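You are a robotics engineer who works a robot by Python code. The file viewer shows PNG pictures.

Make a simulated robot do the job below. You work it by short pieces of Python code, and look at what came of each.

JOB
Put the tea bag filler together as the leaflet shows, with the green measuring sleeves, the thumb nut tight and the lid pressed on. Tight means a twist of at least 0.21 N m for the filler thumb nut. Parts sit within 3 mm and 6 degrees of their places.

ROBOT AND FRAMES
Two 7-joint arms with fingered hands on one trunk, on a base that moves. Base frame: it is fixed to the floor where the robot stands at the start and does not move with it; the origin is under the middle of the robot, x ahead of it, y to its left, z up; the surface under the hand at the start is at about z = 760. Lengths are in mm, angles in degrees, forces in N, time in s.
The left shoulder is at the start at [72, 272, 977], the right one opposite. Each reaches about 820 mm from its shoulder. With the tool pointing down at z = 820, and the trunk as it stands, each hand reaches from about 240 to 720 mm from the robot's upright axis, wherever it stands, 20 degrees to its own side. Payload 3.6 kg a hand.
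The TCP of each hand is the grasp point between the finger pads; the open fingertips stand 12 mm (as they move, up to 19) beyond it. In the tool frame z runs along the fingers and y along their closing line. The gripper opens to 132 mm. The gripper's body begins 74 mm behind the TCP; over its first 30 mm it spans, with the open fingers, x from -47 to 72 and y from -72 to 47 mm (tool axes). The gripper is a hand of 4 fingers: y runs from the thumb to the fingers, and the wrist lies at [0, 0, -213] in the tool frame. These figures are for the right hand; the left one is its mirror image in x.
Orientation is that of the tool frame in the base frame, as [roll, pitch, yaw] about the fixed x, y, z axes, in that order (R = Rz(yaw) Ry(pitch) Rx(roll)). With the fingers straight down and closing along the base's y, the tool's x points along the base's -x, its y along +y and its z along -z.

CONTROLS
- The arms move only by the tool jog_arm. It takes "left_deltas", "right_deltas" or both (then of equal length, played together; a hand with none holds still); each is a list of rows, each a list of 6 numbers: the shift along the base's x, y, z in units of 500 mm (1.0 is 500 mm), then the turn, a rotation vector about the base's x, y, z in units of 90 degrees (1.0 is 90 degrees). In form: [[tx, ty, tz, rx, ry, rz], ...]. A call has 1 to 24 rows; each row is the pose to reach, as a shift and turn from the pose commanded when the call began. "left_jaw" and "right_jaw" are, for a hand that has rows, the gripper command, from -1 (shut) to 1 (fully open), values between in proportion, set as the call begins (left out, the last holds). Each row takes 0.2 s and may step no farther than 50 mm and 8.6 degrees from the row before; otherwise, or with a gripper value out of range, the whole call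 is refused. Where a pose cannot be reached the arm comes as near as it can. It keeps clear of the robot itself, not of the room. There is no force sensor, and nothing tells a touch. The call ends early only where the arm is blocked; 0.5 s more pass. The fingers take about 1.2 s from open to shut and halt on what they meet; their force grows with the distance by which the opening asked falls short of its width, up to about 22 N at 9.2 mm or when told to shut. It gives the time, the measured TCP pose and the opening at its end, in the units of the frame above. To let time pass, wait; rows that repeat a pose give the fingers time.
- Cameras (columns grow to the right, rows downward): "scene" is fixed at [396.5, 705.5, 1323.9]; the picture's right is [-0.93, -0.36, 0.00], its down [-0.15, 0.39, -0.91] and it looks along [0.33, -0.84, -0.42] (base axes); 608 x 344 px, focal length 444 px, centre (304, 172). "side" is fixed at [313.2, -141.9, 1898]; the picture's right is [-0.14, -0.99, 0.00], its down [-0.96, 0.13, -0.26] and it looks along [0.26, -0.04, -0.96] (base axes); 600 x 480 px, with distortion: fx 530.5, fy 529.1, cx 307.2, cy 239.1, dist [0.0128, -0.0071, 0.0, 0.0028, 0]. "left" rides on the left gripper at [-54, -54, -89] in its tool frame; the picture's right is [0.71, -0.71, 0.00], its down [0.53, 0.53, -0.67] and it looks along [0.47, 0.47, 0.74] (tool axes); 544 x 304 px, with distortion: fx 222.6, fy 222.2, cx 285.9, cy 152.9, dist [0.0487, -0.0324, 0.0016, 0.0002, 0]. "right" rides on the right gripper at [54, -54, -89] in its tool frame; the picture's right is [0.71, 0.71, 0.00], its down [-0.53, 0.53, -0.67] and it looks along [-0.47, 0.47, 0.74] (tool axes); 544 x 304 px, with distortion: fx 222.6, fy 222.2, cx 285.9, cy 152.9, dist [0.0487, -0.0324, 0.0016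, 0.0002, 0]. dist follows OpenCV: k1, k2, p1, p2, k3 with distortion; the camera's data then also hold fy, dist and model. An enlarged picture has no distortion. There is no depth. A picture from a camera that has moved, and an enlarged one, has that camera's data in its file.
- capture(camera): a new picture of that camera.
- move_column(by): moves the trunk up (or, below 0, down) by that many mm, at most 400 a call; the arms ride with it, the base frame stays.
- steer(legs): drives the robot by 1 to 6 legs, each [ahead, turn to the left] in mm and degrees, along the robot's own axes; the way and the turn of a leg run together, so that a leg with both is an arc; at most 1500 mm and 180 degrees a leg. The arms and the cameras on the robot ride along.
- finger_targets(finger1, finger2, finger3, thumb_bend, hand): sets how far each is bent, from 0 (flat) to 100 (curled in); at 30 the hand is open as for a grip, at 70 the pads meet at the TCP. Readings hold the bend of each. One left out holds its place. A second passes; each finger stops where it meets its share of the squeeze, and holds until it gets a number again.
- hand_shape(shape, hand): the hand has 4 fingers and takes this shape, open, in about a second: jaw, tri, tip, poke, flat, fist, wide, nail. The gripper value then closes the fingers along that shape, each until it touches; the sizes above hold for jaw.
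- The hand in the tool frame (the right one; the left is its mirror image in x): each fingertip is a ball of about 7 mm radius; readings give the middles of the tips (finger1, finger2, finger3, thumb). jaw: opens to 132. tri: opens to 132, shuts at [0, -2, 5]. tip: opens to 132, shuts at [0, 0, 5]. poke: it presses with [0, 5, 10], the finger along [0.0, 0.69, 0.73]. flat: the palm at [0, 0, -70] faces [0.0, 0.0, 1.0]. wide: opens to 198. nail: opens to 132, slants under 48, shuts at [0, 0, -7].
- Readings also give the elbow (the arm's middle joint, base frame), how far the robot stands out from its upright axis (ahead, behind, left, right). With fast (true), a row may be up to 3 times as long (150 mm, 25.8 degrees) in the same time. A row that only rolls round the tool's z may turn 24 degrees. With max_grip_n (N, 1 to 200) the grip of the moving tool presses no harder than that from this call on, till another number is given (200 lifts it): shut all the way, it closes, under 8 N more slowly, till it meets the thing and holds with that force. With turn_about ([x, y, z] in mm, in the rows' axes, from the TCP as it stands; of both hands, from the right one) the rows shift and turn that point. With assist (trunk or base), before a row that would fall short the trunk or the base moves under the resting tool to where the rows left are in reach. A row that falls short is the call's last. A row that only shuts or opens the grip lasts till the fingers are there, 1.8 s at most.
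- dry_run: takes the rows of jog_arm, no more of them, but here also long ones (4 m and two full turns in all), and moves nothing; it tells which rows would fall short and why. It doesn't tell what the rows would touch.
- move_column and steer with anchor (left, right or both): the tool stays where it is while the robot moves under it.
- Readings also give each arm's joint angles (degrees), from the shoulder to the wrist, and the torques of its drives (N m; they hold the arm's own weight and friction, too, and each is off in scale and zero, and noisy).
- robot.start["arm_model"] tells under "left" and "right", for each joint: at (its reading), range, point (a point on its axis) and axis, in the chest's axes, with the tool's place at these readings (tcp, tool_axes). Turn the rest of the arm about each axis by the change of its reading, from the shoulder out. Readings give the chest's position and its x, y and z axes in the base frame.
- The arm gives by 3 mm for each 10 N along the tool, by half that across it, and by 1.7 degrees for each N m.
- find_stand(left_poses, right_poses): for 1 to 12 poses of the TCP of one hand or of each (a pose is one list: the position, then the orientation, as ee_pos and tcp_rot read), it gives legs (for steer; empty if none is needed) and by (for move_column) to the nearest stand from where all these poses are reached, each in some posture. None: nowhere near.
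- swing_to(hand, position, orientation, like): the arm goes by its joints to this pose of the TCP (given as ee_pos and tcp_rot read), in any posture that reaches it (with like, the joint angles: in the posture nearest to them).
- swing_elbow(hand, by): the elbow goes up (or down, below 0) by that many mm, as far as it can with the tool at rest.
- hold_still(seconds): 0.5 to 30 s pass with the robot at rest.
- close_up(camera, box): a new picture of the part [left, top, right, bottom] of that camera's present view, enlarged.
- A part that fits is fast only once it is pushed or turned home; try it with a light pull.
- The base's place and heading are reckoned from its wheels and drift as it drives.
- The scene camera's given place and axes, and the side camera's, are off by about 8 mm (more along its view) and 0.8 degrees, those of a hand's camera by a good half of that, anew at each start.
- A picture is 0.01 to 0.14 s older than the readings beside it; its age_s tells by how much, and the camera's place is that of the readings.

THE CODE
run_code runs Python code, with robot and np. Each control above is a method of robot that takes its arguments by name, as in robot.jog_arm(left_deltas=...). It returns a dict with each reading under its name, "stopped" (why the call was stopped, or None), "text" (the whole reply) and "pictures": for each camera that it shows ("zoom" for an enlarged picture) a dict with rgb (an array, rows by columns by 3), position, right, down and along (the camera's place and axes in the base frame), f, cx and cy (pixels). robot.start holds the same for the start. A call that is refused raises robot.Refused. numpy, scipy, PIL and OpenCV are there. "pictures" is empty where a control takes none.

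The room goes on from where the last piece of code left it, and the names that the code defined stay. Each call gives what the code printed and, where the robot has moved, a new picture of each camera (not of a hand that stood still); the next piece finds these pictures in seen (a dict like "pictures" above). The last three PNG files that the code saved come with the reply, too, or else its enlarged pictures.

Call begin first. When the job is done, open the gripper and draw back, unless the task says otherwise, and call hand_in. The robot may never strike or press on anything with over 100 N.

Request:
begin()

```text
The code runs in /workdir/runs/start0.
t: 0.0
left_ee_pos: [421.1, -4.2, 1101.1]
left_tcp_rot: [179.7, 0.1, -179.9]
left_width: 131.7
left_shape: jaw
left_bend: [30.0, 30.0, 30.0, 30.0]
left_fingertips: [[-72.9, -0.1, 5.6], [0.0, 74.0, 5.0], [72.9, -0.3, 5.0], [-0.1, -72.3, 4.6]]
left_joint angles: [138.7, 30.6, -67.8, 63.8, -56.4, 114.4, -14.9]
left_joint torques: [10.47, 5.15, 3.72, -2.39, 0.01, -0.09, -0.09]
left_elbow: [303.6, 242.4, 1186.2]
right_ee_pos: [338.2, -350.1, 1109.0]
right_tcp_rot: [-179.7, 0.2, 179.9]
right_width: 132.0
right_shape: jaw
right_bend: [30.0, 30.0, 30.0, 30.0]
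right_fingertips: [[71.8, 0.1, 4.6], [0.2, 71.5, 5.0], [-71.8, 0.4, 4.7], [0.5, -73.1, 5.0]]
right_joint angles: [171.2, 87.7, -114.8, 100.1, -43.3, 116.5, 136.4]
right_joint torques: [6.52, -4.39, 3.14, -2.33, 0.09, 0.01, -0.01]
right_elbow: [124.7, -507.1, 1181.7]
trunk travel left (down, up): [-225.0, 451.0]
robot x, y, heading: [-1.1, 2.5, -0.1]
stands out: [501.0, 258.0, 328.0, 591.0]
chest position: [55.7, -7.7, 950.0]
chest axes: [[0.9831, 0.0015, -0.1828], [-0.0001, 1.0, 0.008], [0.1828, -0.0078, 0.9831]]
at 0 s; pictures: scene, right, left, side
```

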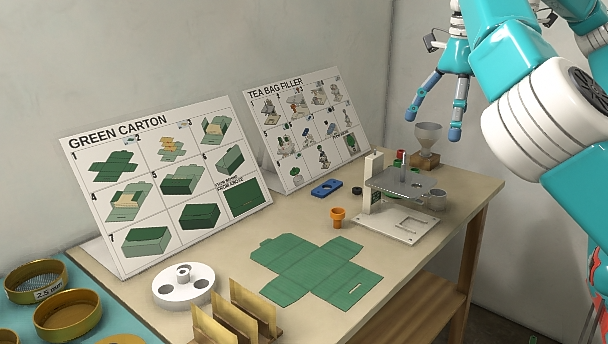

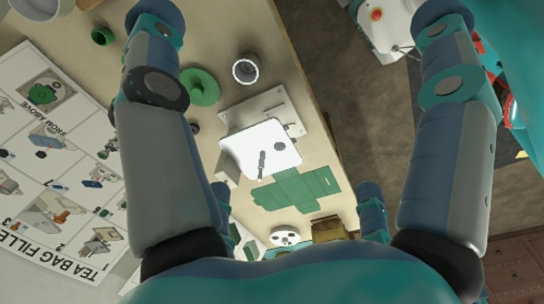

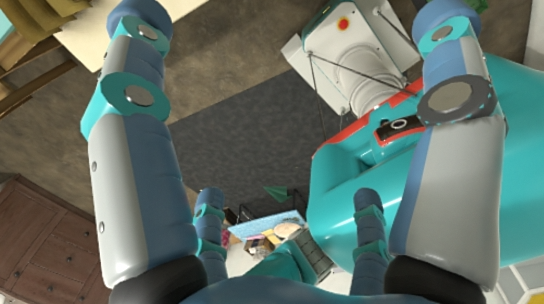

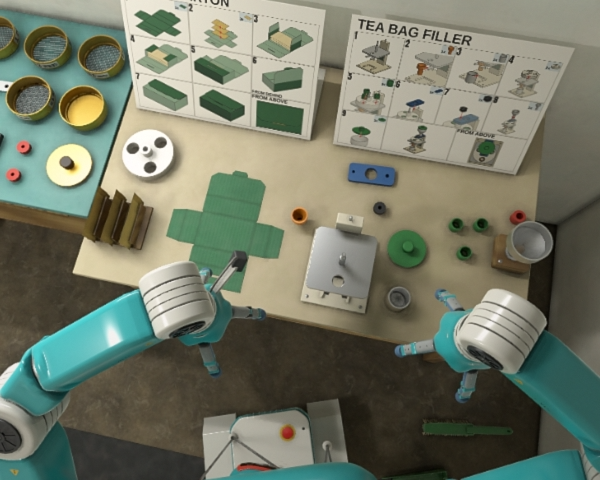

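```python
from PIL import Image
import cv2, os
def save(p,name):
    Image.fromarray(p['rgb'] if isinstance(p,dict) else p).save(name)
def zoom(cam,box,name=None):
    r=robot.close_up(camera=cam,box=box)
    p=r['pictures']['zoom']
    if name: save(p,name)
    return p
p=zoom('side',[330,10,580,180],'a.png'); print(p['rgb'].shape, {k:v for k,v in p.items() if k!='rgb'})
p=zoom('scene',[240,60,380,200],'b.png')
p=zoom('side',[280,150,570,330],'c.png')
print(robot.start['arm_model'])
print(robot.start.keys())
```

```text
(479, 600, 3) {'position': array([ 313.2, -141.9, 1898. ]), 'right': array([-0.1392, -0.9903,  0.    ]), 'down': array([-0.9556,  0.1343, -0.2622]), 'along': array([ 0.2597, -0.0365, -0.965 ]), 'f': 1281.5, 'cx': -54.4, 'cy': 587.3, 'age_s': 0.094}
{'left': {'at': [138.68, 30.57, -67.76, 63.81, -56.39, 114.4, -14.89], 'range': [[-66.0, 170.0], [-23.0, 147.0], [-147.0, 147.0], [2.0, 144.0], [-164.0, 164.0], [-115.0, 115.0], [-172.0, 172.0]], 'point': [[0.1, 222.1, -5.5], [12.7, 280.0, 28.0], [71.3, 281.0, 101.0], [203.6, 254.6, 275.2], [235.1, 186.9, 336.5], [263.3, 15.5, 426.9], [274.7, 14.9, 373.1]], 'axis': [[0.005, -0.9576, -0.2879], [-0.7649, -0.1892, 0.6157], [-0.6255, -0.0104, -0.7802], [0.7663, -0.1966, -0.6117], [-0.1441, 0.8752, -0.4618], [0.9457, 0.2592, 0.1963], [-0.2059, 0.0104, 0.9785]], 'slides': [False, False, False, False, False, False, False], 'tcp': [307.2, 13.2, 218.6], 'tool_axes': [[-0.9786, -0.0024, -0.2059], [-0.0002, 1.0, -0.0107], [0.2059, -0.0104, -0.9785]]}, 'right': {'at': [171.25, 87.72, -114.78, 100.06, -43.3, 116.51, 136.36], 'range': [[-66.0, 170.0], [-23.0, 147.0], [-147.0, 147.0], [2.0, 144.0], [-164.0, 164.0], [-115.0, 115.0], [-172.0, 172.0]], 'point': [[-0.5, -207.0, -2.1], [1.6, -262.9, 36.6], [5.0, -337.7, 92.8], [28.5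, -496.9, 243.3], [79.9, -456.7, 314.7], [181.0, -328.2, 422.5], [192.3, -329.3, 368.7]], 'axis': [[-0.0078, -0.953, 0.3029], [0.9912, -0.0474, -0.1235], [0.0366, -0.7988, 0.6005], [-0.8466, 0.2945, 0.4433], [0.5164, 0.6561, 0.5504], [-0.7045, 0.6909, -0.1626], [0.2052, -0.021, -0.9785]], 'slides': [False, False, False, False, False, False, False], 'tcp': [224.7, -332.7, 214.2], 'tool_axes': [[-0.9787, 0.0011, -0.2053], [0.0054, 0.9998, -0.0204], [0.2052, -0.021, -0.9785]]}}
dict_keys(['stopped', 'text', 't', 'left_ee_pos', 'left_tcp_rot', 'left_width', 'left_shape', 'left_bend', 'left_fingertips', 'left_joint angles', 'left_joint torques', 'left_elbow', 'right_ee_pos', 'right_tcp_rot', 'right_width', 'right_shape', 'right_bend', 'right_fingertips', 'right_joint angles', 'right_joint torques', 'right_elbow', 'trunk travel left (down, up)', 'robot x, y, heading', 'stands out', 'chest position', 'chest axes', 'pictures', 'arm_model'])
at 0 s; pictures: a.png, b.png, c.png
```

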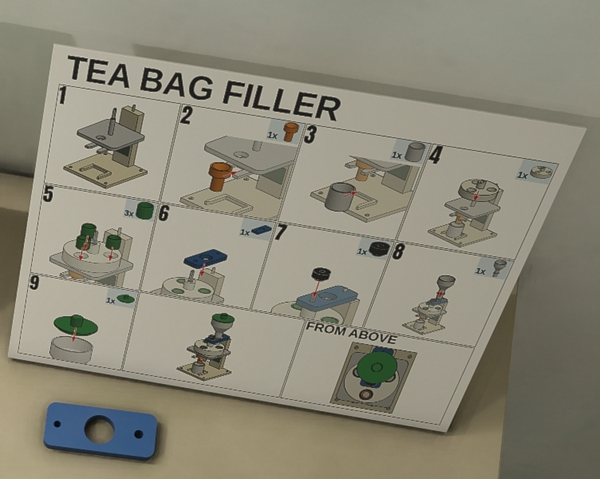

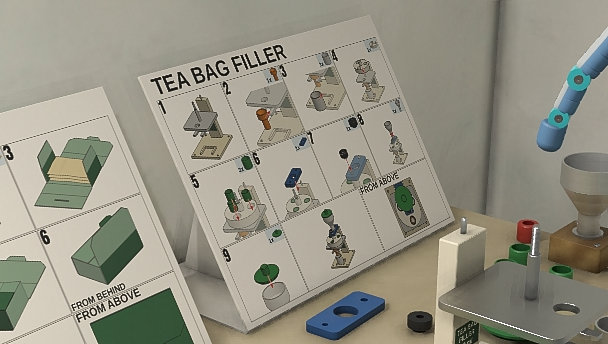

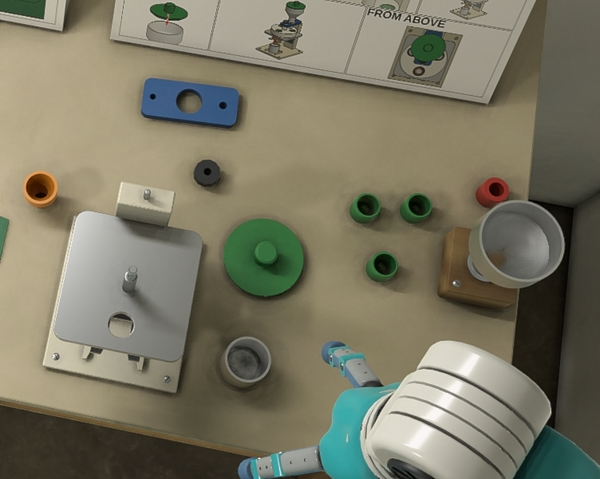

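```python
p=zoom('side',[346,34,460,125],'a.png')
p=zoom('side',[450,44,564,135],'b.png')
p=zoom('side',[334,65,448,156],'c.png')
```

```text
at 0 s; pictures: a.png, b.png, c.png
```

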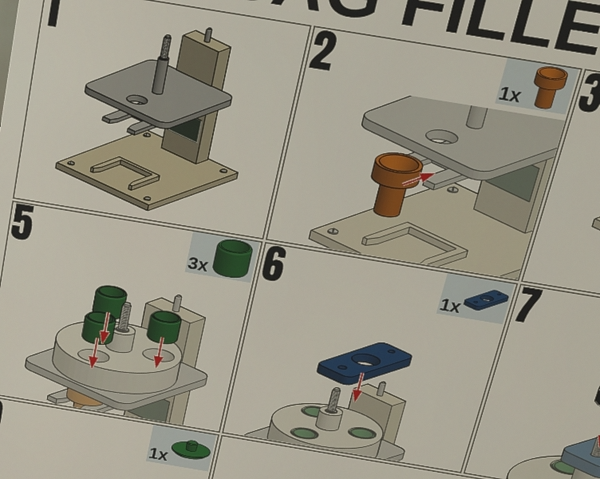

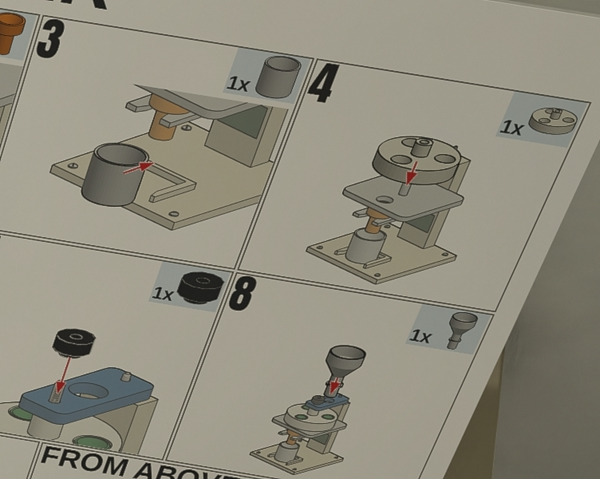

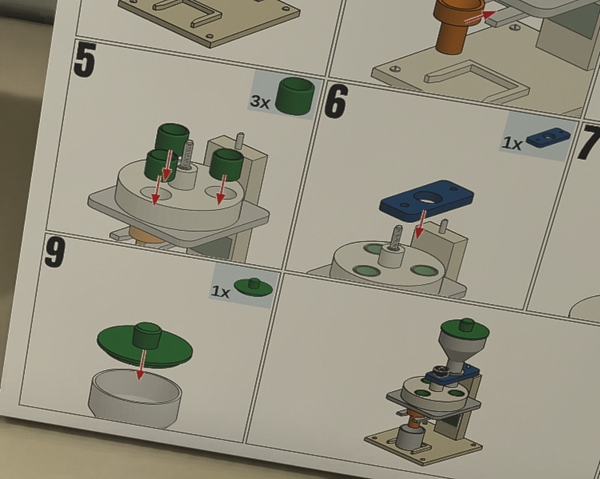

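```python
p=zoom('side',[390,110,530,180],'a.png')
p=zoom('scene',[320,130,460,250],'b.png')
p=zoom('scene',[380,110,480,200],'c.png')
```

```text
at 0 s; pictures: a.png, b.png, c.png
```

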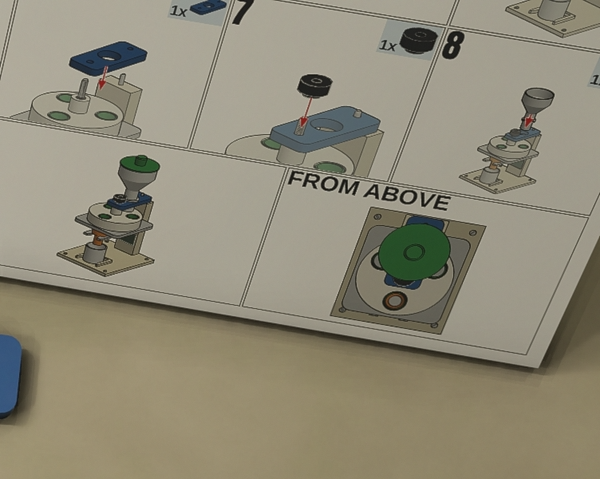

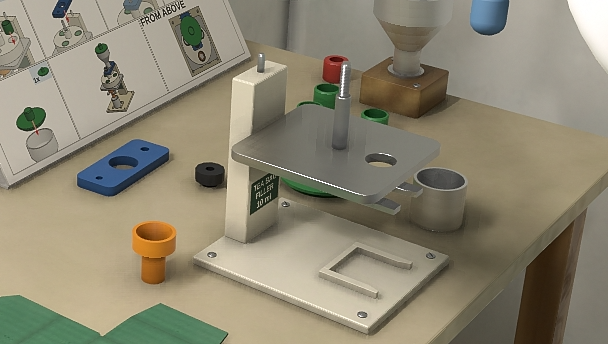

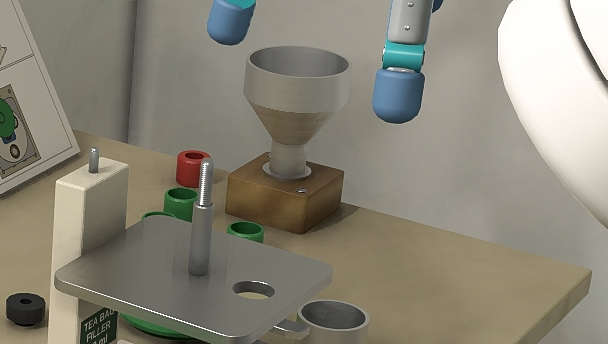

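```python
p=zoom('side',[455,120,515,175],'a.png')
p=zoom('scene',[140,245,230,320],'b.png')
p=zoom('side',[290,205,410,320],'c.png')
for k,v in robot.start['pictures'].items():
    print(k,{a:b for a,b in v.items() if a!='rgb'})
```

```text
scene {'position': array([ 396.5,  705.5, 1323.9]), 'right': array([-0.931 , -0.3649,  0.    ]), 'down': array([-0.1535,  0.3917, -0.9072]), 'along': array([ 0.3311, -0.8446, -0.4207]), 'f': 443.8, 'cx': 304.0, 'cy': 172.0, 'age_s': 0.104}
right {'position': array([ 285.2, -403.7, 1197.3]), 'right': array([-0.7065,  0.7077, -0.0052]), 'down': array([0.5256, 0.5295, 0.6659]), 'along': array([ 0.4739,  0.4678, -0.746 ]), 'f': 222.6, 'cx': 285.9, 'cy': 152.9, 'fy': 222.2, 'dist': array([ 0.0487, -0.0324,  0.0016,  0.0002,  0.    ]), 'model': 'radial', 'age_s': 0.039}
left {'position': array([ 473.7,  -59.1, 1190.3]), 'right': array([-0.7061, -0.7081, -0.0057]), 'down': array([-0.5277,  0.5209,  0.6709]), 'along': array([-0.4722,  0.4768, -0.7414]), 'f': 222.6, 'cx': 285.9, 'cy': 152.9, 'fy': 222.2, 'dist': array([ 0.0487, -0.0324,  0.0016,  0.0002,  0.    ]), 'model': 'radial', 'age_s': 0.032}
side {'position': array([ 313.2, -141.9, 1898. ]), 'right': array([-0.1392, -0.9903,  0.    ]), 'down': array([-0.9556,  0.1343, -0.2622]), 'along': array([ 0.2597, -0.0365, -0.965 ]), 'f': 530.5, 'cx': 307.2, 'cy': 239.1, 'fy': 529.1, 'dist': array([ 0.0128, -0.0071,  0.    ,  0.0028,  0.    ]), 'model': 'radial', 'age_s': 0.094}
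at 0 s; pictures: a.png, b.png, c.png
```

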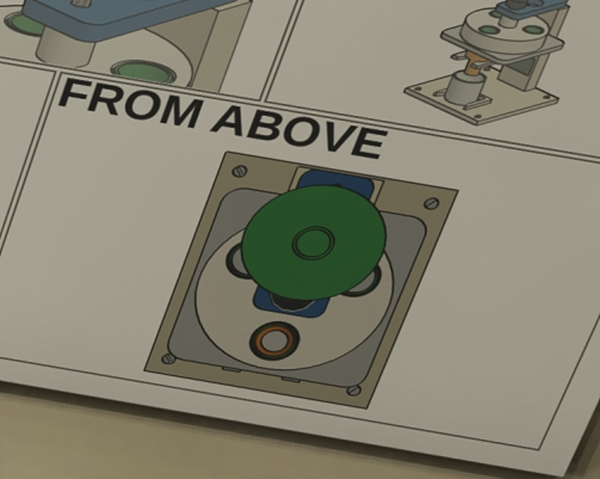

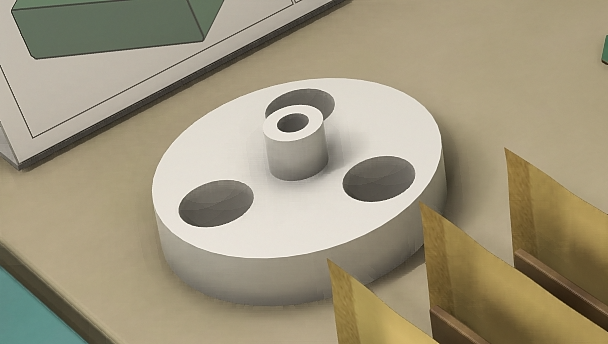

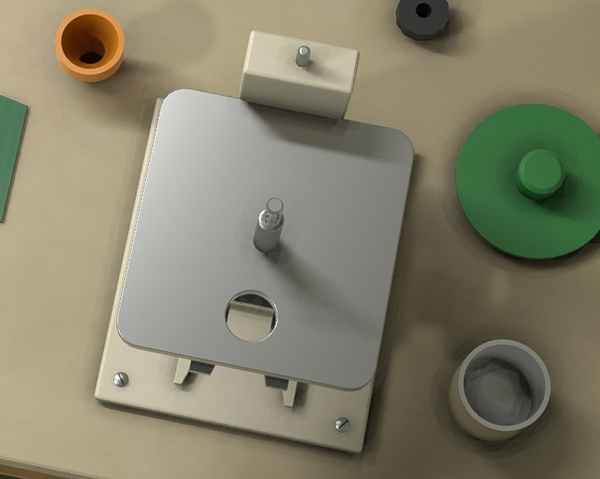

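```python
from scipy.spatial.transform import Rotation as Rot
from scipy.optimize import least_squares
np.set_printoptions(precision=2,suppress=True,linewidth=150)
def Kmat(p): return np.array([[p['f'],0,p['cx']],[0,p.get('fy',p['f']),p['cy']],[0,0,1.]])
def camR(p):
    M=np.array([p['right'],p['down'],p['along']],float).T
    u,s,vt=np.linalg.svd(M); return u@vt
def ray(p,u,v):
    d=p.get('dist',None)
    if d is None: x,y=(u-p['cx'])/p['f'],(v-p['cy'])/p.get('fy',p['f'])
    else: x,y=cv2.undistortPoints(np.array([[[u,v]]],float),Kmat(p),np.array(d,float))[0,0]
    w=camR(p)@np.array([x,y,1.]); return np.array(p['position'],float),w/np.linalg.norm(w)
def proj(p,X):
    X=np.atleast_2d(np.array(X,float)); c=(X-p['position'])@camR(p)
    d=p.get('dist',None); d=np.zeros(5) if d is None else np.array(d,float)
    return cv2.projectPoints(c,np.zeros(3),np.zeros(3),Kmat(p),d)[0][:,0].squeeze()
def onz(p,u,v,z):
    o,w=ray(p,u,v); return o+w*(z-o[2])/w[2]
def tri(*obs):
    A=np.zeros((3,3));b=np.zeros(3);rs=[ray(*o) for o in obs]
    for o,w in rs:
        M=np.eye(3)-np.outer(w,w);A+=M;b+=M@o
    X=np.linalg.solve(A,b)
    return X,np.array([np.linalg.norm(np.cross(X-o,w)) for o,w in rs])
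S=robot.start['pictures']
zs=zoom('side',[290,205,410,320]); zc=zoom('scene',[320,130,460,250]); zs2=zoom('side',[280,150,570,330]); zc2=zoom('scene',[380,110,480,200]); zc3=zoom('scene',[140,245,230,320])
for n,a,b in [('spindle',(275,205),(346,64)),('pin',(304,50),(262,55)),('hole',(251,316),(380,160)),('screwFL',(121,379),(362,314)),('screwFR',(342,424),(430,255)),('spout',(90,40),(154,231)),('cup',(504,386),(440,179)),('nut',(424,10),(209,168))]:
    print(n,*tri((zs,*a),(zc,*b)))
for n,a,b in [('hopper',(521,241),(297,62)),('red',(495,188),(194,155)),('g1',(366,204),(181,194))]:
    print(n,*tri((zs2,*a),(zc2,*b)))
print('disc',*tri((S['side'],147,151),(zc3,293,122)))
for n,uv,z in [('g1',(366,204),780),('g2',(417,205),780),('g3',(383,263),780),('lid',(265,251),785),('bridge',(190,100),768),('b1',(153,96),768),('b2',(223,105),768)]:
    print(n,onz(zs2,*uv,z))
for uv in [(72,272),(410,342),(530,340),(545,75),(130,60)]:
    print(onz(S['side'],*uv,760))
```

```text
spindle [ 527.53 -241.25  943.43] [4.09 4.09]
pin [ 600.41 -267.42  930.89] [4.57 4.57]
hole [ 492.08 -228.96  871.08] [4.43 4.43]
screwFL [ 486.57 -166.15  766.44] [5.33 5.33]
screwFR [ 447.4  -275.11  767.9 ] [5.45 5.45]
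spout [ 660.57 -174.64  800.5 ] [4.72 4.72]
cup [ 451.32 -354.7   800.91] [4.96 4.96]
nut [ 661.44 -355.39  772.75] [4.55 4.55]
hopper [ 516.19 -615.41  886.93] [4.11 4.11]
red [ 595.86 -651.02  783.36] [6.05 6.05]
g1 [ 585.91 -502.97  810.36] [10.47 10.47]
disc [865.83 146.6  792.81] [0.26 0.26]
g1 [ 604.64 -513.45  780.  ]
g2 [ 596.05 -566.64  780.  ]
g3 [ 539.17 -517.38  780.  ]
lid [ 567.86 -396.81  785.  ]
bridge [ 751.56 -351.4   768.  ]
b1 [ 761.87 -311.94  768.  ]
b2 [ 740.73 -386.22  768.  ]
[617.08 335.35 760.  ]
[ 366.2  -367.88  760.  ]
[ 335.85 -617.8   760.  ]
[ 947.08 -809.31  760.  ]
[1130.68  181.78  760.  ]
at 0 s; pictures: 016_zoom.png, 017_zoom.png, 018_zoom.png
```

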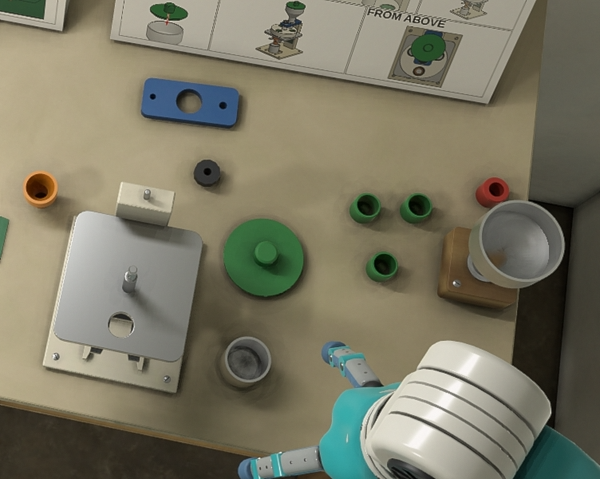

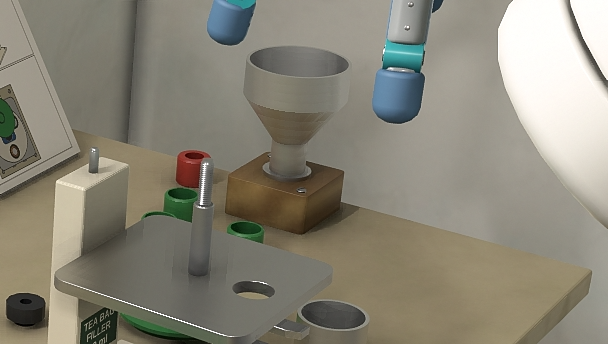

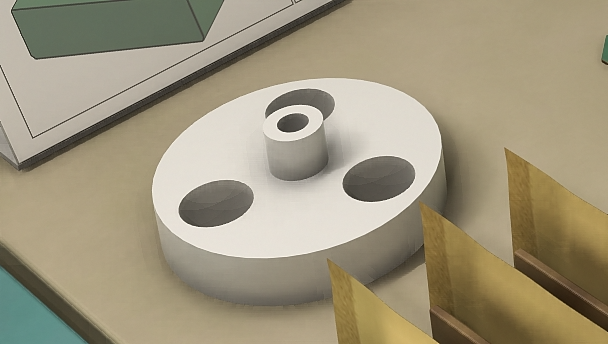

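```python
import time
for z in (150,250,350):
    print(z,[onz(S['side'],*uv,z) for uv in [(204,417),(338,400),(270,410)]])
down=[180,0,180]
print(robot.find_stand(left_poses=[[866,147,800]+down,[527,-241,980]+down],right_poses=[[751,-351,770]+down,[660,-175,790]+down,[516,-615,900]+down,[527,-241,1080]+down])['text'])
p=zoom('side',[150,300,450,480],'a.png')
p=zoom('scene',[380,180,608,344],'b.png')
p=zoom('scene',[385,0,505,150],'c.png')
```

```text
150 [array([256.27, 192.65, 150.  ]), array([ 248.73, -230.35,  150.  ]), array([248.4 , -14.46, 150.  ])]
250 [array([259.53, 173.51, 250.  ]), array([ 252.42, -225.29,  250.  ]), array([252.11, -21.75, 250.  ])]
350 [array([262.79, 154.38, 350.  ]), array([ 256.11, -220.23,  350.  ]), array([255.81, -29.04, 350.  ])]
legs: [[0.0, -14.0], [309.2, 0.0], [0.0, -1.0]]
by: 0.0
at 0 s; pictures: scene, side, a.png, b.png, c.png
```

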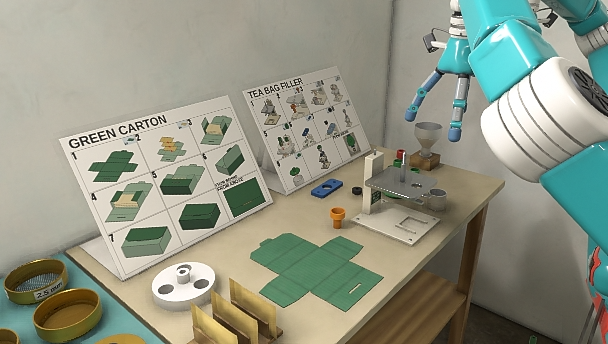

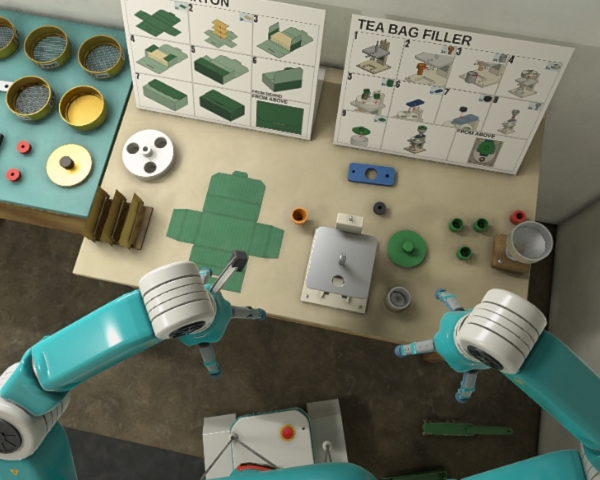

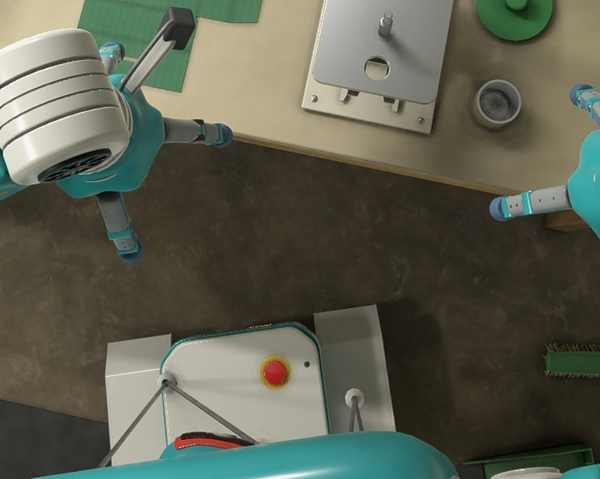

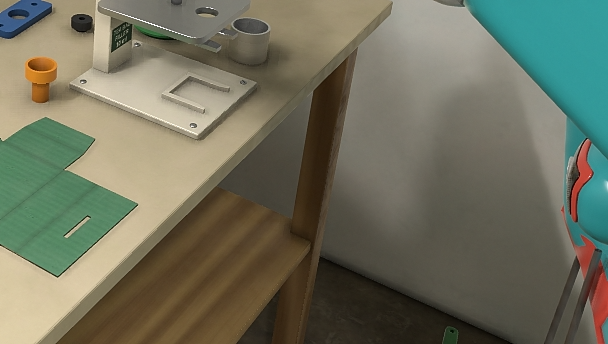

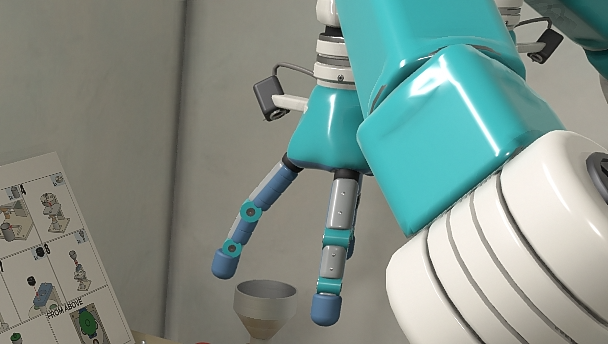

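```python
ST={'r':robot.start}
def Rof(rpy): return Rot.from_euler('xyz',rpy,degrees=True).as_matrix()
def rpy(R): return Rot.from_matrix(R).as_euler('xyz',degrees=True)
def Rz(a): return Rot.from_euler('z',a,degrees=True).as_matrix()
def Ry(a): return Rot.from_euler('y',a,degrees=True).as_matrix()
def Rx(a): return Rot.from_euler('x',a,degrees=True).as_matrix()
def upd(r):
    if 'right_ee_pos' in r: ST['r']=r
    if r.get('stopped'): print('STOPPED:',r['stopped'])
    return r
def pose(h='right',r=None):
    r=r or ST['r']; return np.array(r[h+'_ee_pos'],float),Rof(r[h+'_tcp_rot'])
CMD={h:pose(h) for h in('left','right')}
def resync(h): CMD[h]=pose(h)
def rows_to(h,P,R,step=40,astep=7.5,start=None):
    p0,R0=start or CMD[h]
    dp=np.array(P,float)-p0; rv=Rot.from_matrix(R@R0.T).as_rotvec(degrees=True)
    n=max(1,int(np.ceil(max(np.linalg.norm(dp)/step,np.linalg.norm(rv)/astep)-1e-9)))
    return [list(dp*k/n/500)+list(rv*k/n/90) for k in range(1,n+1)]
def show(h='right'):
    r=ST['r']; print(h,'t',r['t'],'pos',r[h+'_ee_pos'],'rot',r[h+'_tcp_rot'],'w',r[h+'_width'],'q',r[h+'_joint angles'],'elb',r[h+'_elbow'])
def go(h,P=None,R=None,step=40,astep=7.5,jaw=None,quiet=False,**kw):
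    P=CMD[h][0] if P is None else np.array(P,float); R=CMD[h][1] if R is None else R
    while True:
        rows=rows_to(h,P,R,step,astep); part=rows[:24]
        a={h+'_deltas':[[float(x) for x in q] for q in part]}
        if jaw is not None: a[h+'_jaw']=float(jaw)
        r=upd(robot.jog_arm(**a,**kw))
        l=np.array(part[-1]); CMD[h]=(CMD[h][0]+l[:3]*500,Rot.from_rotvec(l[3:]*90,degrees=True).as_matrix()@CMD[h][1])
        if r.get('stopped'):
            print(r['text'][:400]); resync(h); break
        if len(rows)<=24: break
    if not quiet: show(h)
    return r
def dry(h,P,R):
    rows=rows_to(h,P,R,120,25)
    return robot.dry_run(**{h+'_deltas':[[float(x) for x in q] for q in rows]})['text']
DOWN=Rof([180,0,180])
print(dry('left',[300,400,1000],DOWN))
print(dry('left',[300,400,1000],Rz(45)@DOWN))
```

```text
every row is in reach
left fingertips at the last pose, as now bent (base frame): [[371.0, 401.0, 994.0], [298.0, 474.0, 994.0], [225.0, 401.0, 994.0], [298.0, 328.0, 994.0]]
every row is in reach
left fingertips at the last pose, as now bent (base frame): [[350.0, 453.0, 994.0], [246.0, 453.0, 994.0], [247.0, 349.0, 994.0], [350.0, 350.0, 994.0]]
at 0 s; pictures: scene, side
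```

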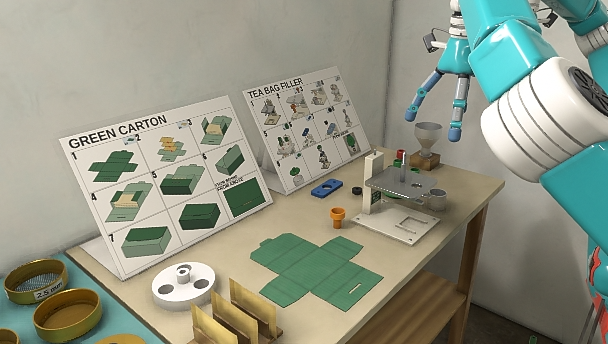

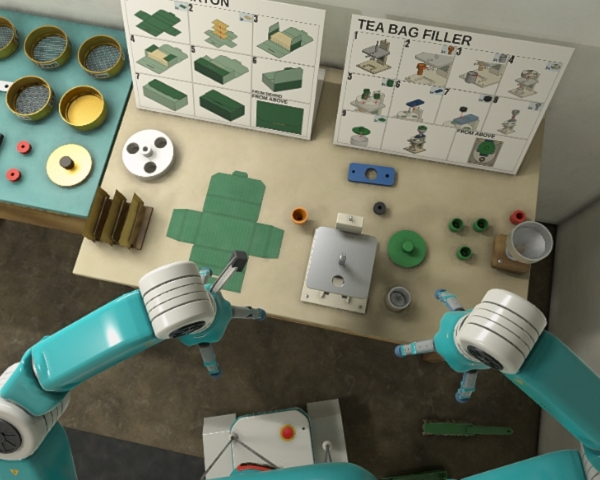

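```python
go('left',[280,380,930],Rz(45)@DOWN)
go('right',[430,-200,1060],DOWN)
```

```text
left t 3.6 pos [276.3, 379.4, 930.4] rot [-179.8, 0.3, -135.0] w 131.7 q [123.0, 120.1, -78.1, 137.7, -53.8, 103.7, 2.4] elb [50.4, 574.1, 1051.0]
right t 5.8 pos [428.2, -199.9, 1058.4] rot [-179.7, 0.1, 179.9] w 132.0 q [153.7, 63.4, -106.7, 93.4, -41.8, 97.7, 144.4] elb [220.7, -408.4, 1218.4]
at 6 s; pictures: scene, right, left, side
```

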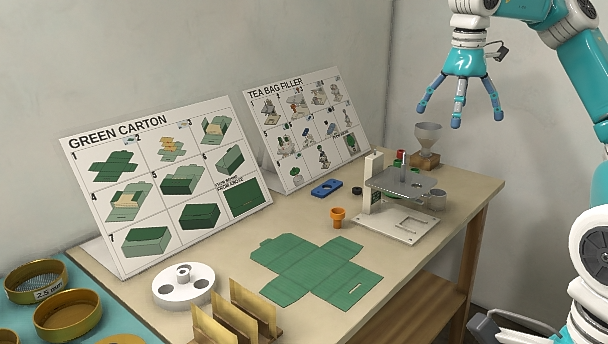

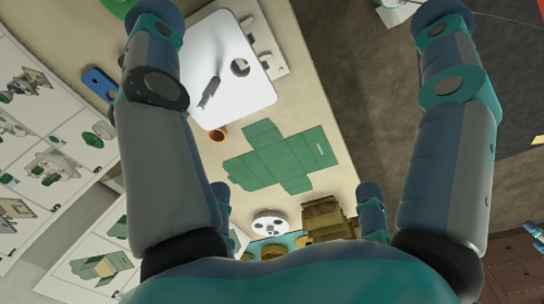

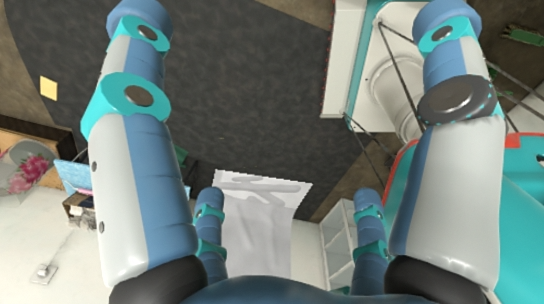

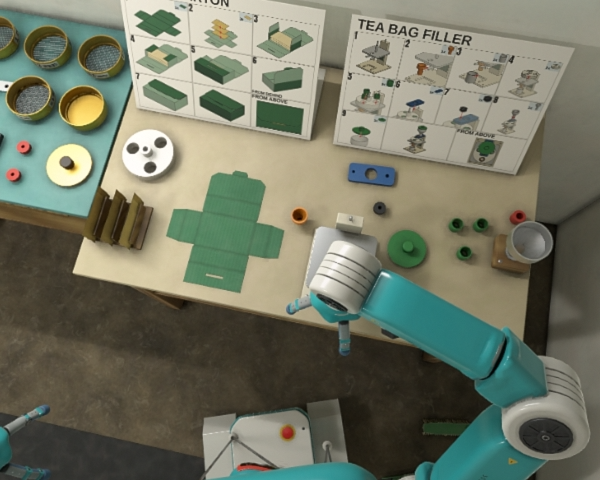

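```python
def jawval(w): return float(np.clip(w/66.-1,-1,1))
def grip(h,j,n=1,**kw):
    r=upd(robot.jog_arm(**{h+'_deltas':[[0,0,0,0,0,0]]*n,h+'_jaw':float(j)},**kw))
    print(h,'width',r[h+'_width'],'bend',r[h+'_bend'],'tips',r[h+'_fingertips']); return r
def tile(ims,cols,name,scale=1.0):
    ims=[i['rgb'] if isinstance(i,dict) else i for i in ims]
    H=max(i.shape[0] for i in ims);W=max(i.shape[1] for i in ims);rows=(len(ims)+cols-1)//cols
    o=np.zeros((rows*H,cols*W,3),np.uint8)
    for k,i in enumerate(ims): o[k//cols*H:k//cols*H+i.shape[0],k%cols*W:k%cols*W+i.shape[1]]=i
    if scale!=1: o=cv2.resize(o,None,fx=scale,fy=scale,interpolation=cv2.INTER_AREA if scale<1 else cv2.INTER_CUBIC)
    Image.fromarray(o).save(name)
ims=[];ims2=[]
box=[385,35,545,135]
for sh,w in [('jaw',35),('jaw',0),('tri',35),('tip',35),('nail',35),('poke',None)]:
    r=upd(robot.hand_shape(shape=sh,hand='right'))
    print(sh,r['right_bend'],r['right_fingertips'])
    if w is not None: grip('right',jawval(w))
    ims.append(zoom('scene',box)); ims2.append(robot.capture(camera='right')['pictures']['right'])
tile(ims,2,'a.png'); tile(ims2,2,'b.png')
```

```text
jaw [30.0, 30.0, 30.0, 30.0] [[71.8, 0.1, 4.6], [0.2, 71.5, 5.0], [-71.8, 0.4, 4.7], [0.5, -73.1, 5.0]]
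right width 33.9 bend [61.0, 61.0, 61.0, 59.0] tips [[21.9, -0.4, 5.4], [0.0, 22.3, 5.1], [-21.9, -0.4, 5.1], [0.5, -24.5, 4.8]]
jaw [31.0, 31.0, 31.0, 34.0] [[71.1, 0.3, 4.6], [-0.1, 71.5, 5.4], [-70.9, 0.0, 5.0], [-0.7, -71.1, 4.6]]
right width 0.1 bend [69.0, 69.0, 69.0, 70.0] tips [[5.6, 0.5, 7.3], [-0.7, 7.3, 6.8], [-6.3, 0.2, 7.0], [0.7, -7.8, 5.5]]
tri [32.0, 32.0, 32.0, 32.0] [[69.1, 0.4, 7.1], [0.4, 68.2, 7.5], [-69.1, 0.0, 6.7], [-0.5, -68.3, 7.3]]
right width 34.1 bend [60.0, 60.0, 60.0, 60.0] tips [[22.6, -0.4, 4.4], [-0.2, 23.4, 4.6], [-23.1, 0.0, 4.8], [0.1, -24.1, 5.3]]
tip [14.0, 31.0, 13.0, 32.0] [[89.0, 0.1, -4.3], [-0.1, 70.7, 5.6], [-90.8, -0.3, -3.7], [-0.2, -71.6, 6.4]]
right width 32.8 bend [8.0, 65.0, 9.0, 60.0] tips [[93.8, -0.5, -8.6], [0.9, 16.5, 2.6], [-92.9, -0.2, -6.8], [0.2, -21.2, 3.8]]
nail [5.0, 31.0, 6.0, 32.0] [[96.3, 0.0, -9.2], [-0.1, 71.2, 5.8], [-95.6, 0.0, -10.0], [0.0, -72.0, 5.7]]
right width 35.7 bend [5.0, 67.0, 8.0, 53.0] tips [[96.1, -0.5, -10.4], [-0.1, 22.0, -8.2], [-92.9, 0.4, -6.2], [0.3, -24.4, -8.4]]
poke [76.0, 77.0, 77.0, 91.0] [[18.5, -0.1, -24.4], [-0.2, 16.6, -24.4], [-18.0, -0.2, -26.1], [-0.6, 2.2, 4.9]]
at 27 s; pictures: scene, right, side, a.png, b.png
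```

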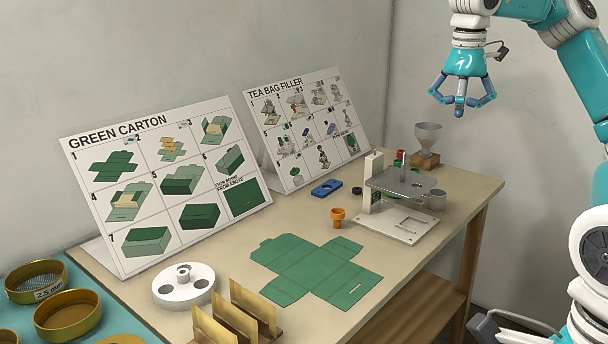

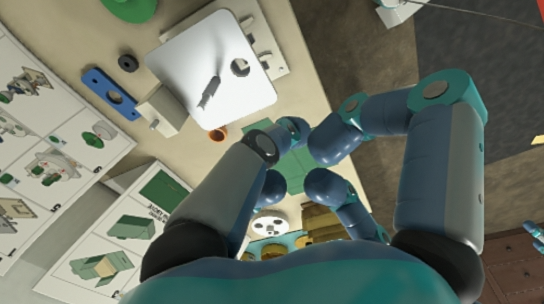

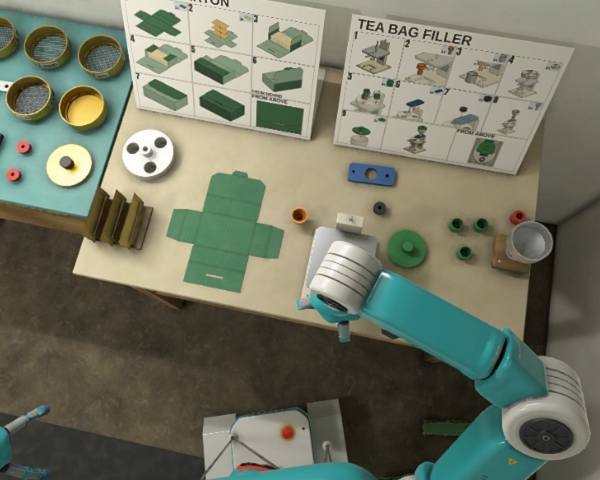

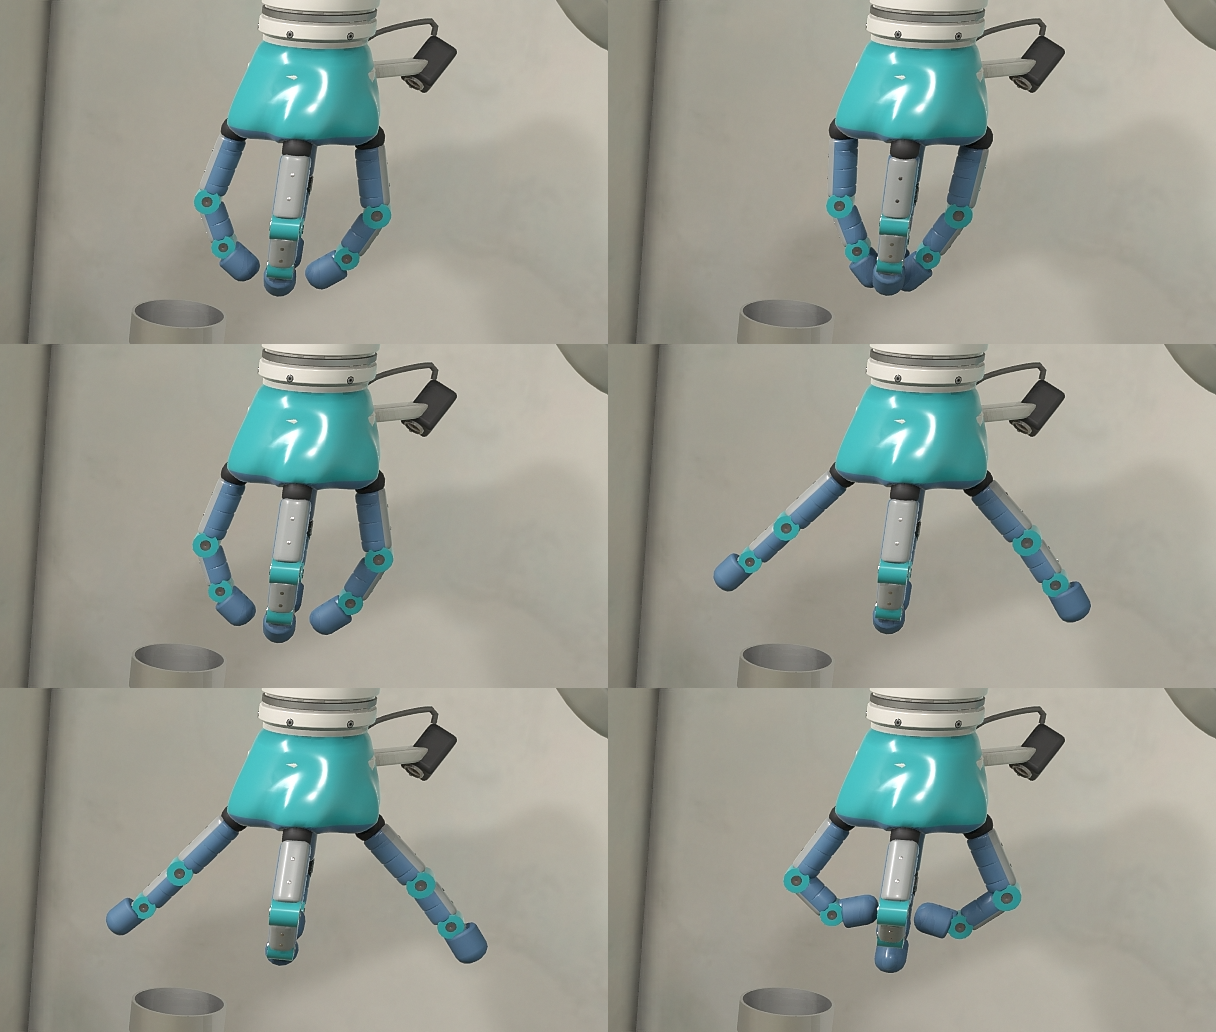

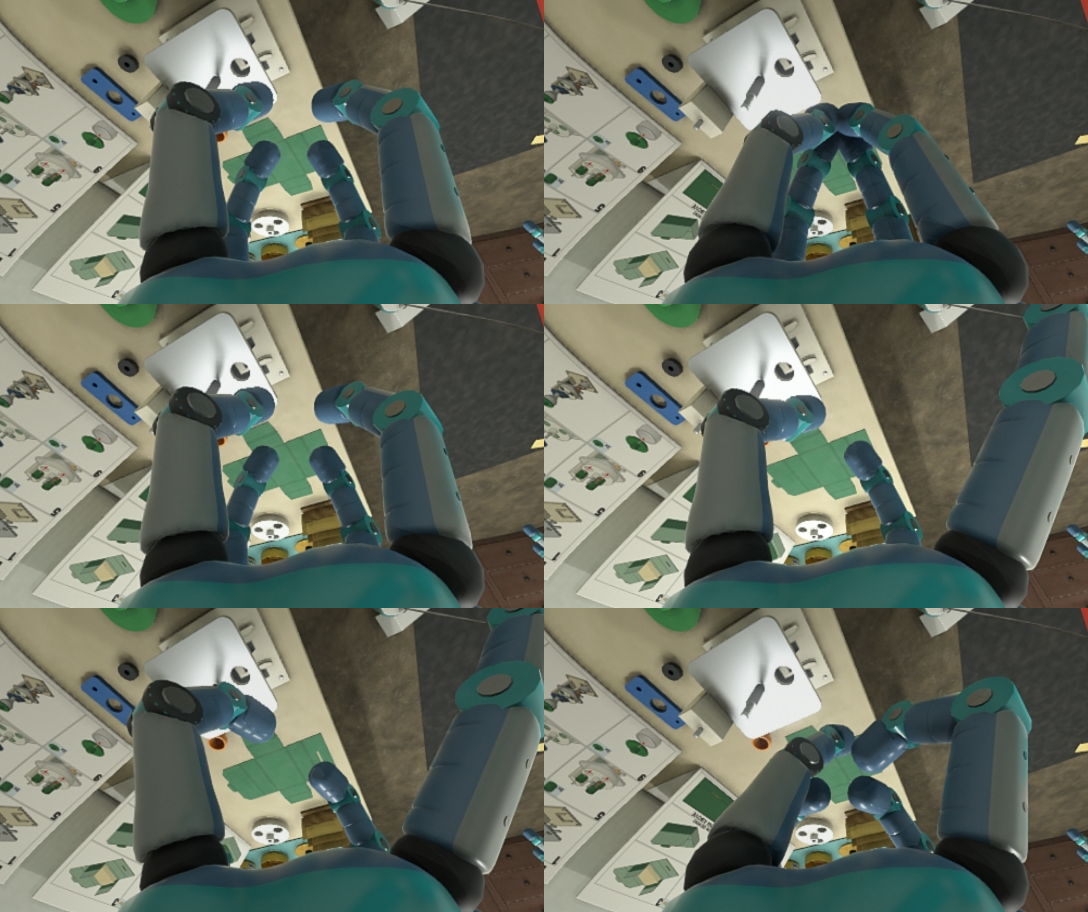

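```python
def hires(cam,box,z=4):
    W,H={'right':(544,304),'left':(544,304),'scene':(608,344),'side':(600,480)}[cam]
    w,h=W/z,H/z; l,t,r,b=box
    nx=max(1,int(np.ceil((r-l-w)/(w*0.93)-1e-6))+1); ny=max(1,int(np.ceil((b-t-h)/(h*0.93)-1e-6))+1)
    xs=np.linspace(l,r-w,nx) if nx>1 else [np.clip((l+r-w)/2,0,W-w)]; ys=np.linspace(t,b-h,ny) if ny>1 else [np.clip((t+b-h)/2,0,H-h)]
    T=[robot.close_up(camera=cam,box=[float(x),float(y),float(x+w),float(y+h)])['pictures']['zoom'] for y in ys for x in xs]
    f=float(np.median([p['f'] for p in T]))
    ex=[((0-p['cx'])*f/p['f'],(0-p['cy'])*f/p['f'],(p['rgb'].shape[1]-p['cx'])*f/p['f'],(p['rgb'].shape[0]-p['cy'])*f/p['f']) for p in T]
    ex=np.array(ex); x0,y0=ex[:,0].min(),ex[:,1].min(); Wo,Ho=int(ex[:,2].max()-x0),int(ex[:,3].max()-y0)
    acc=np.zeros((Ho,Wo,3));ws=np.zeros((Ho,Wo))
    for p in T:
        s=f/p['f']; hh,ww=p['rgb'].shape[:2]
        M=np.array([[s,0,-(p['cx']-.5)*s-x0],[0,s,-(p['cy']-.5)*s-y0]])
        yy,xx=np.mgrid[:hh,:ww]; wt=(np.minimum(np.minimum(xx,ww-1-xx),np.minimum(yy,hh-1-yy)).clip(0,12)**2+0.01).astype(np.float32)
        wi=cv2.warpAffine(wt,M,(Wo,Ho),flags=cv2.INTER_LINEAR)
        acc+=cv2.warpAffine(p['rgb'].astype(np.float32),M,(Wo,Ho),flags=cv2.INTER_CUBIC,borderMode=cv2.BORDER_REPLICATE)*wi[...,None]; ws+=wi
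    o=dict(rgb=(acc/np.maximum(ws,1e-6)[...,None]).clip(0,255).astype(np.uint8),f=f,cx=-x0,cy=-y0,cam=cam)
    for k in('position','right','down','along'): o[k]=np.array(T[0][k],float)
    if cam in('left','right'): o['tcp']=pose(cam); o['cmd']=(CMD[cam][0].copy(),CMD[cam][1].copy()); o['tips']=np.array(ST['r'][cam+'_fingertips'])
    return o
upd(robot.hand_shape(shape='jaw',hand='right')); grip('right',1)
V={}
def look(name,P,R,box=(150,0,420,230),z=4,h='right'):
    go(h,P,R); upd(robot.hold_still(seconds=0.5)); t=time.time(); V[name]=hires(h,box,z); print(name,V[name]['rgb'].shape,round(time.time()-t,1),'meas-cmd',pose(h)[0]-CMD[h][0],Rot.from_matrix(pose(h)[1]@CMD[h][1].T).as_rotvec(degrees=True))
look('v0',[510,-265,1020],DOWN)
look('v1',[545,-270,1010],Rz(60)@DOWN)
save(V['v0'],'a.png');save(V['v1'],'b.png')
```

```text
right width 130.7 bend [30.0, 30.0, 30.0, 30.0] tips [[73.3, -0.1, 5.1], [0.1, 71.3, 4.4], [-73.2, -0.2, 5.3], [0.3, -73.4, 4.9]]
right t 29.0 pos [507.2, -264.4, 1016.6] rot [-180.0, -0.2, 179.9] w 130.9 q [143.4, 64.9, -109.4, 83.2, -50.1, 96.7, 130.3] elb [253.1, -422.3, 1186.8]
v0 (926, 1079, 3) 10.8 meas-cmd [-2.7  0.8 -3.3] [ 0.   0.1 -0.1]
right t 31.5 pos [544.4, -270.0, 1008.0] rot [179.8, 0.0, -119.9] w 130.9 q [134.4, 61.8, -100.4, 74.4, -56.0, 100.3, 67.7] elb [280.9, -413.3, 1160.8]
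v1 (926, 1079, 3) 11.5 meas-cmd [-1.3  1.6 -1.4] [ 0.1   0.17 -0.1 ]
at 32 s; pictures: scene, right, side, a.png, b.png
```

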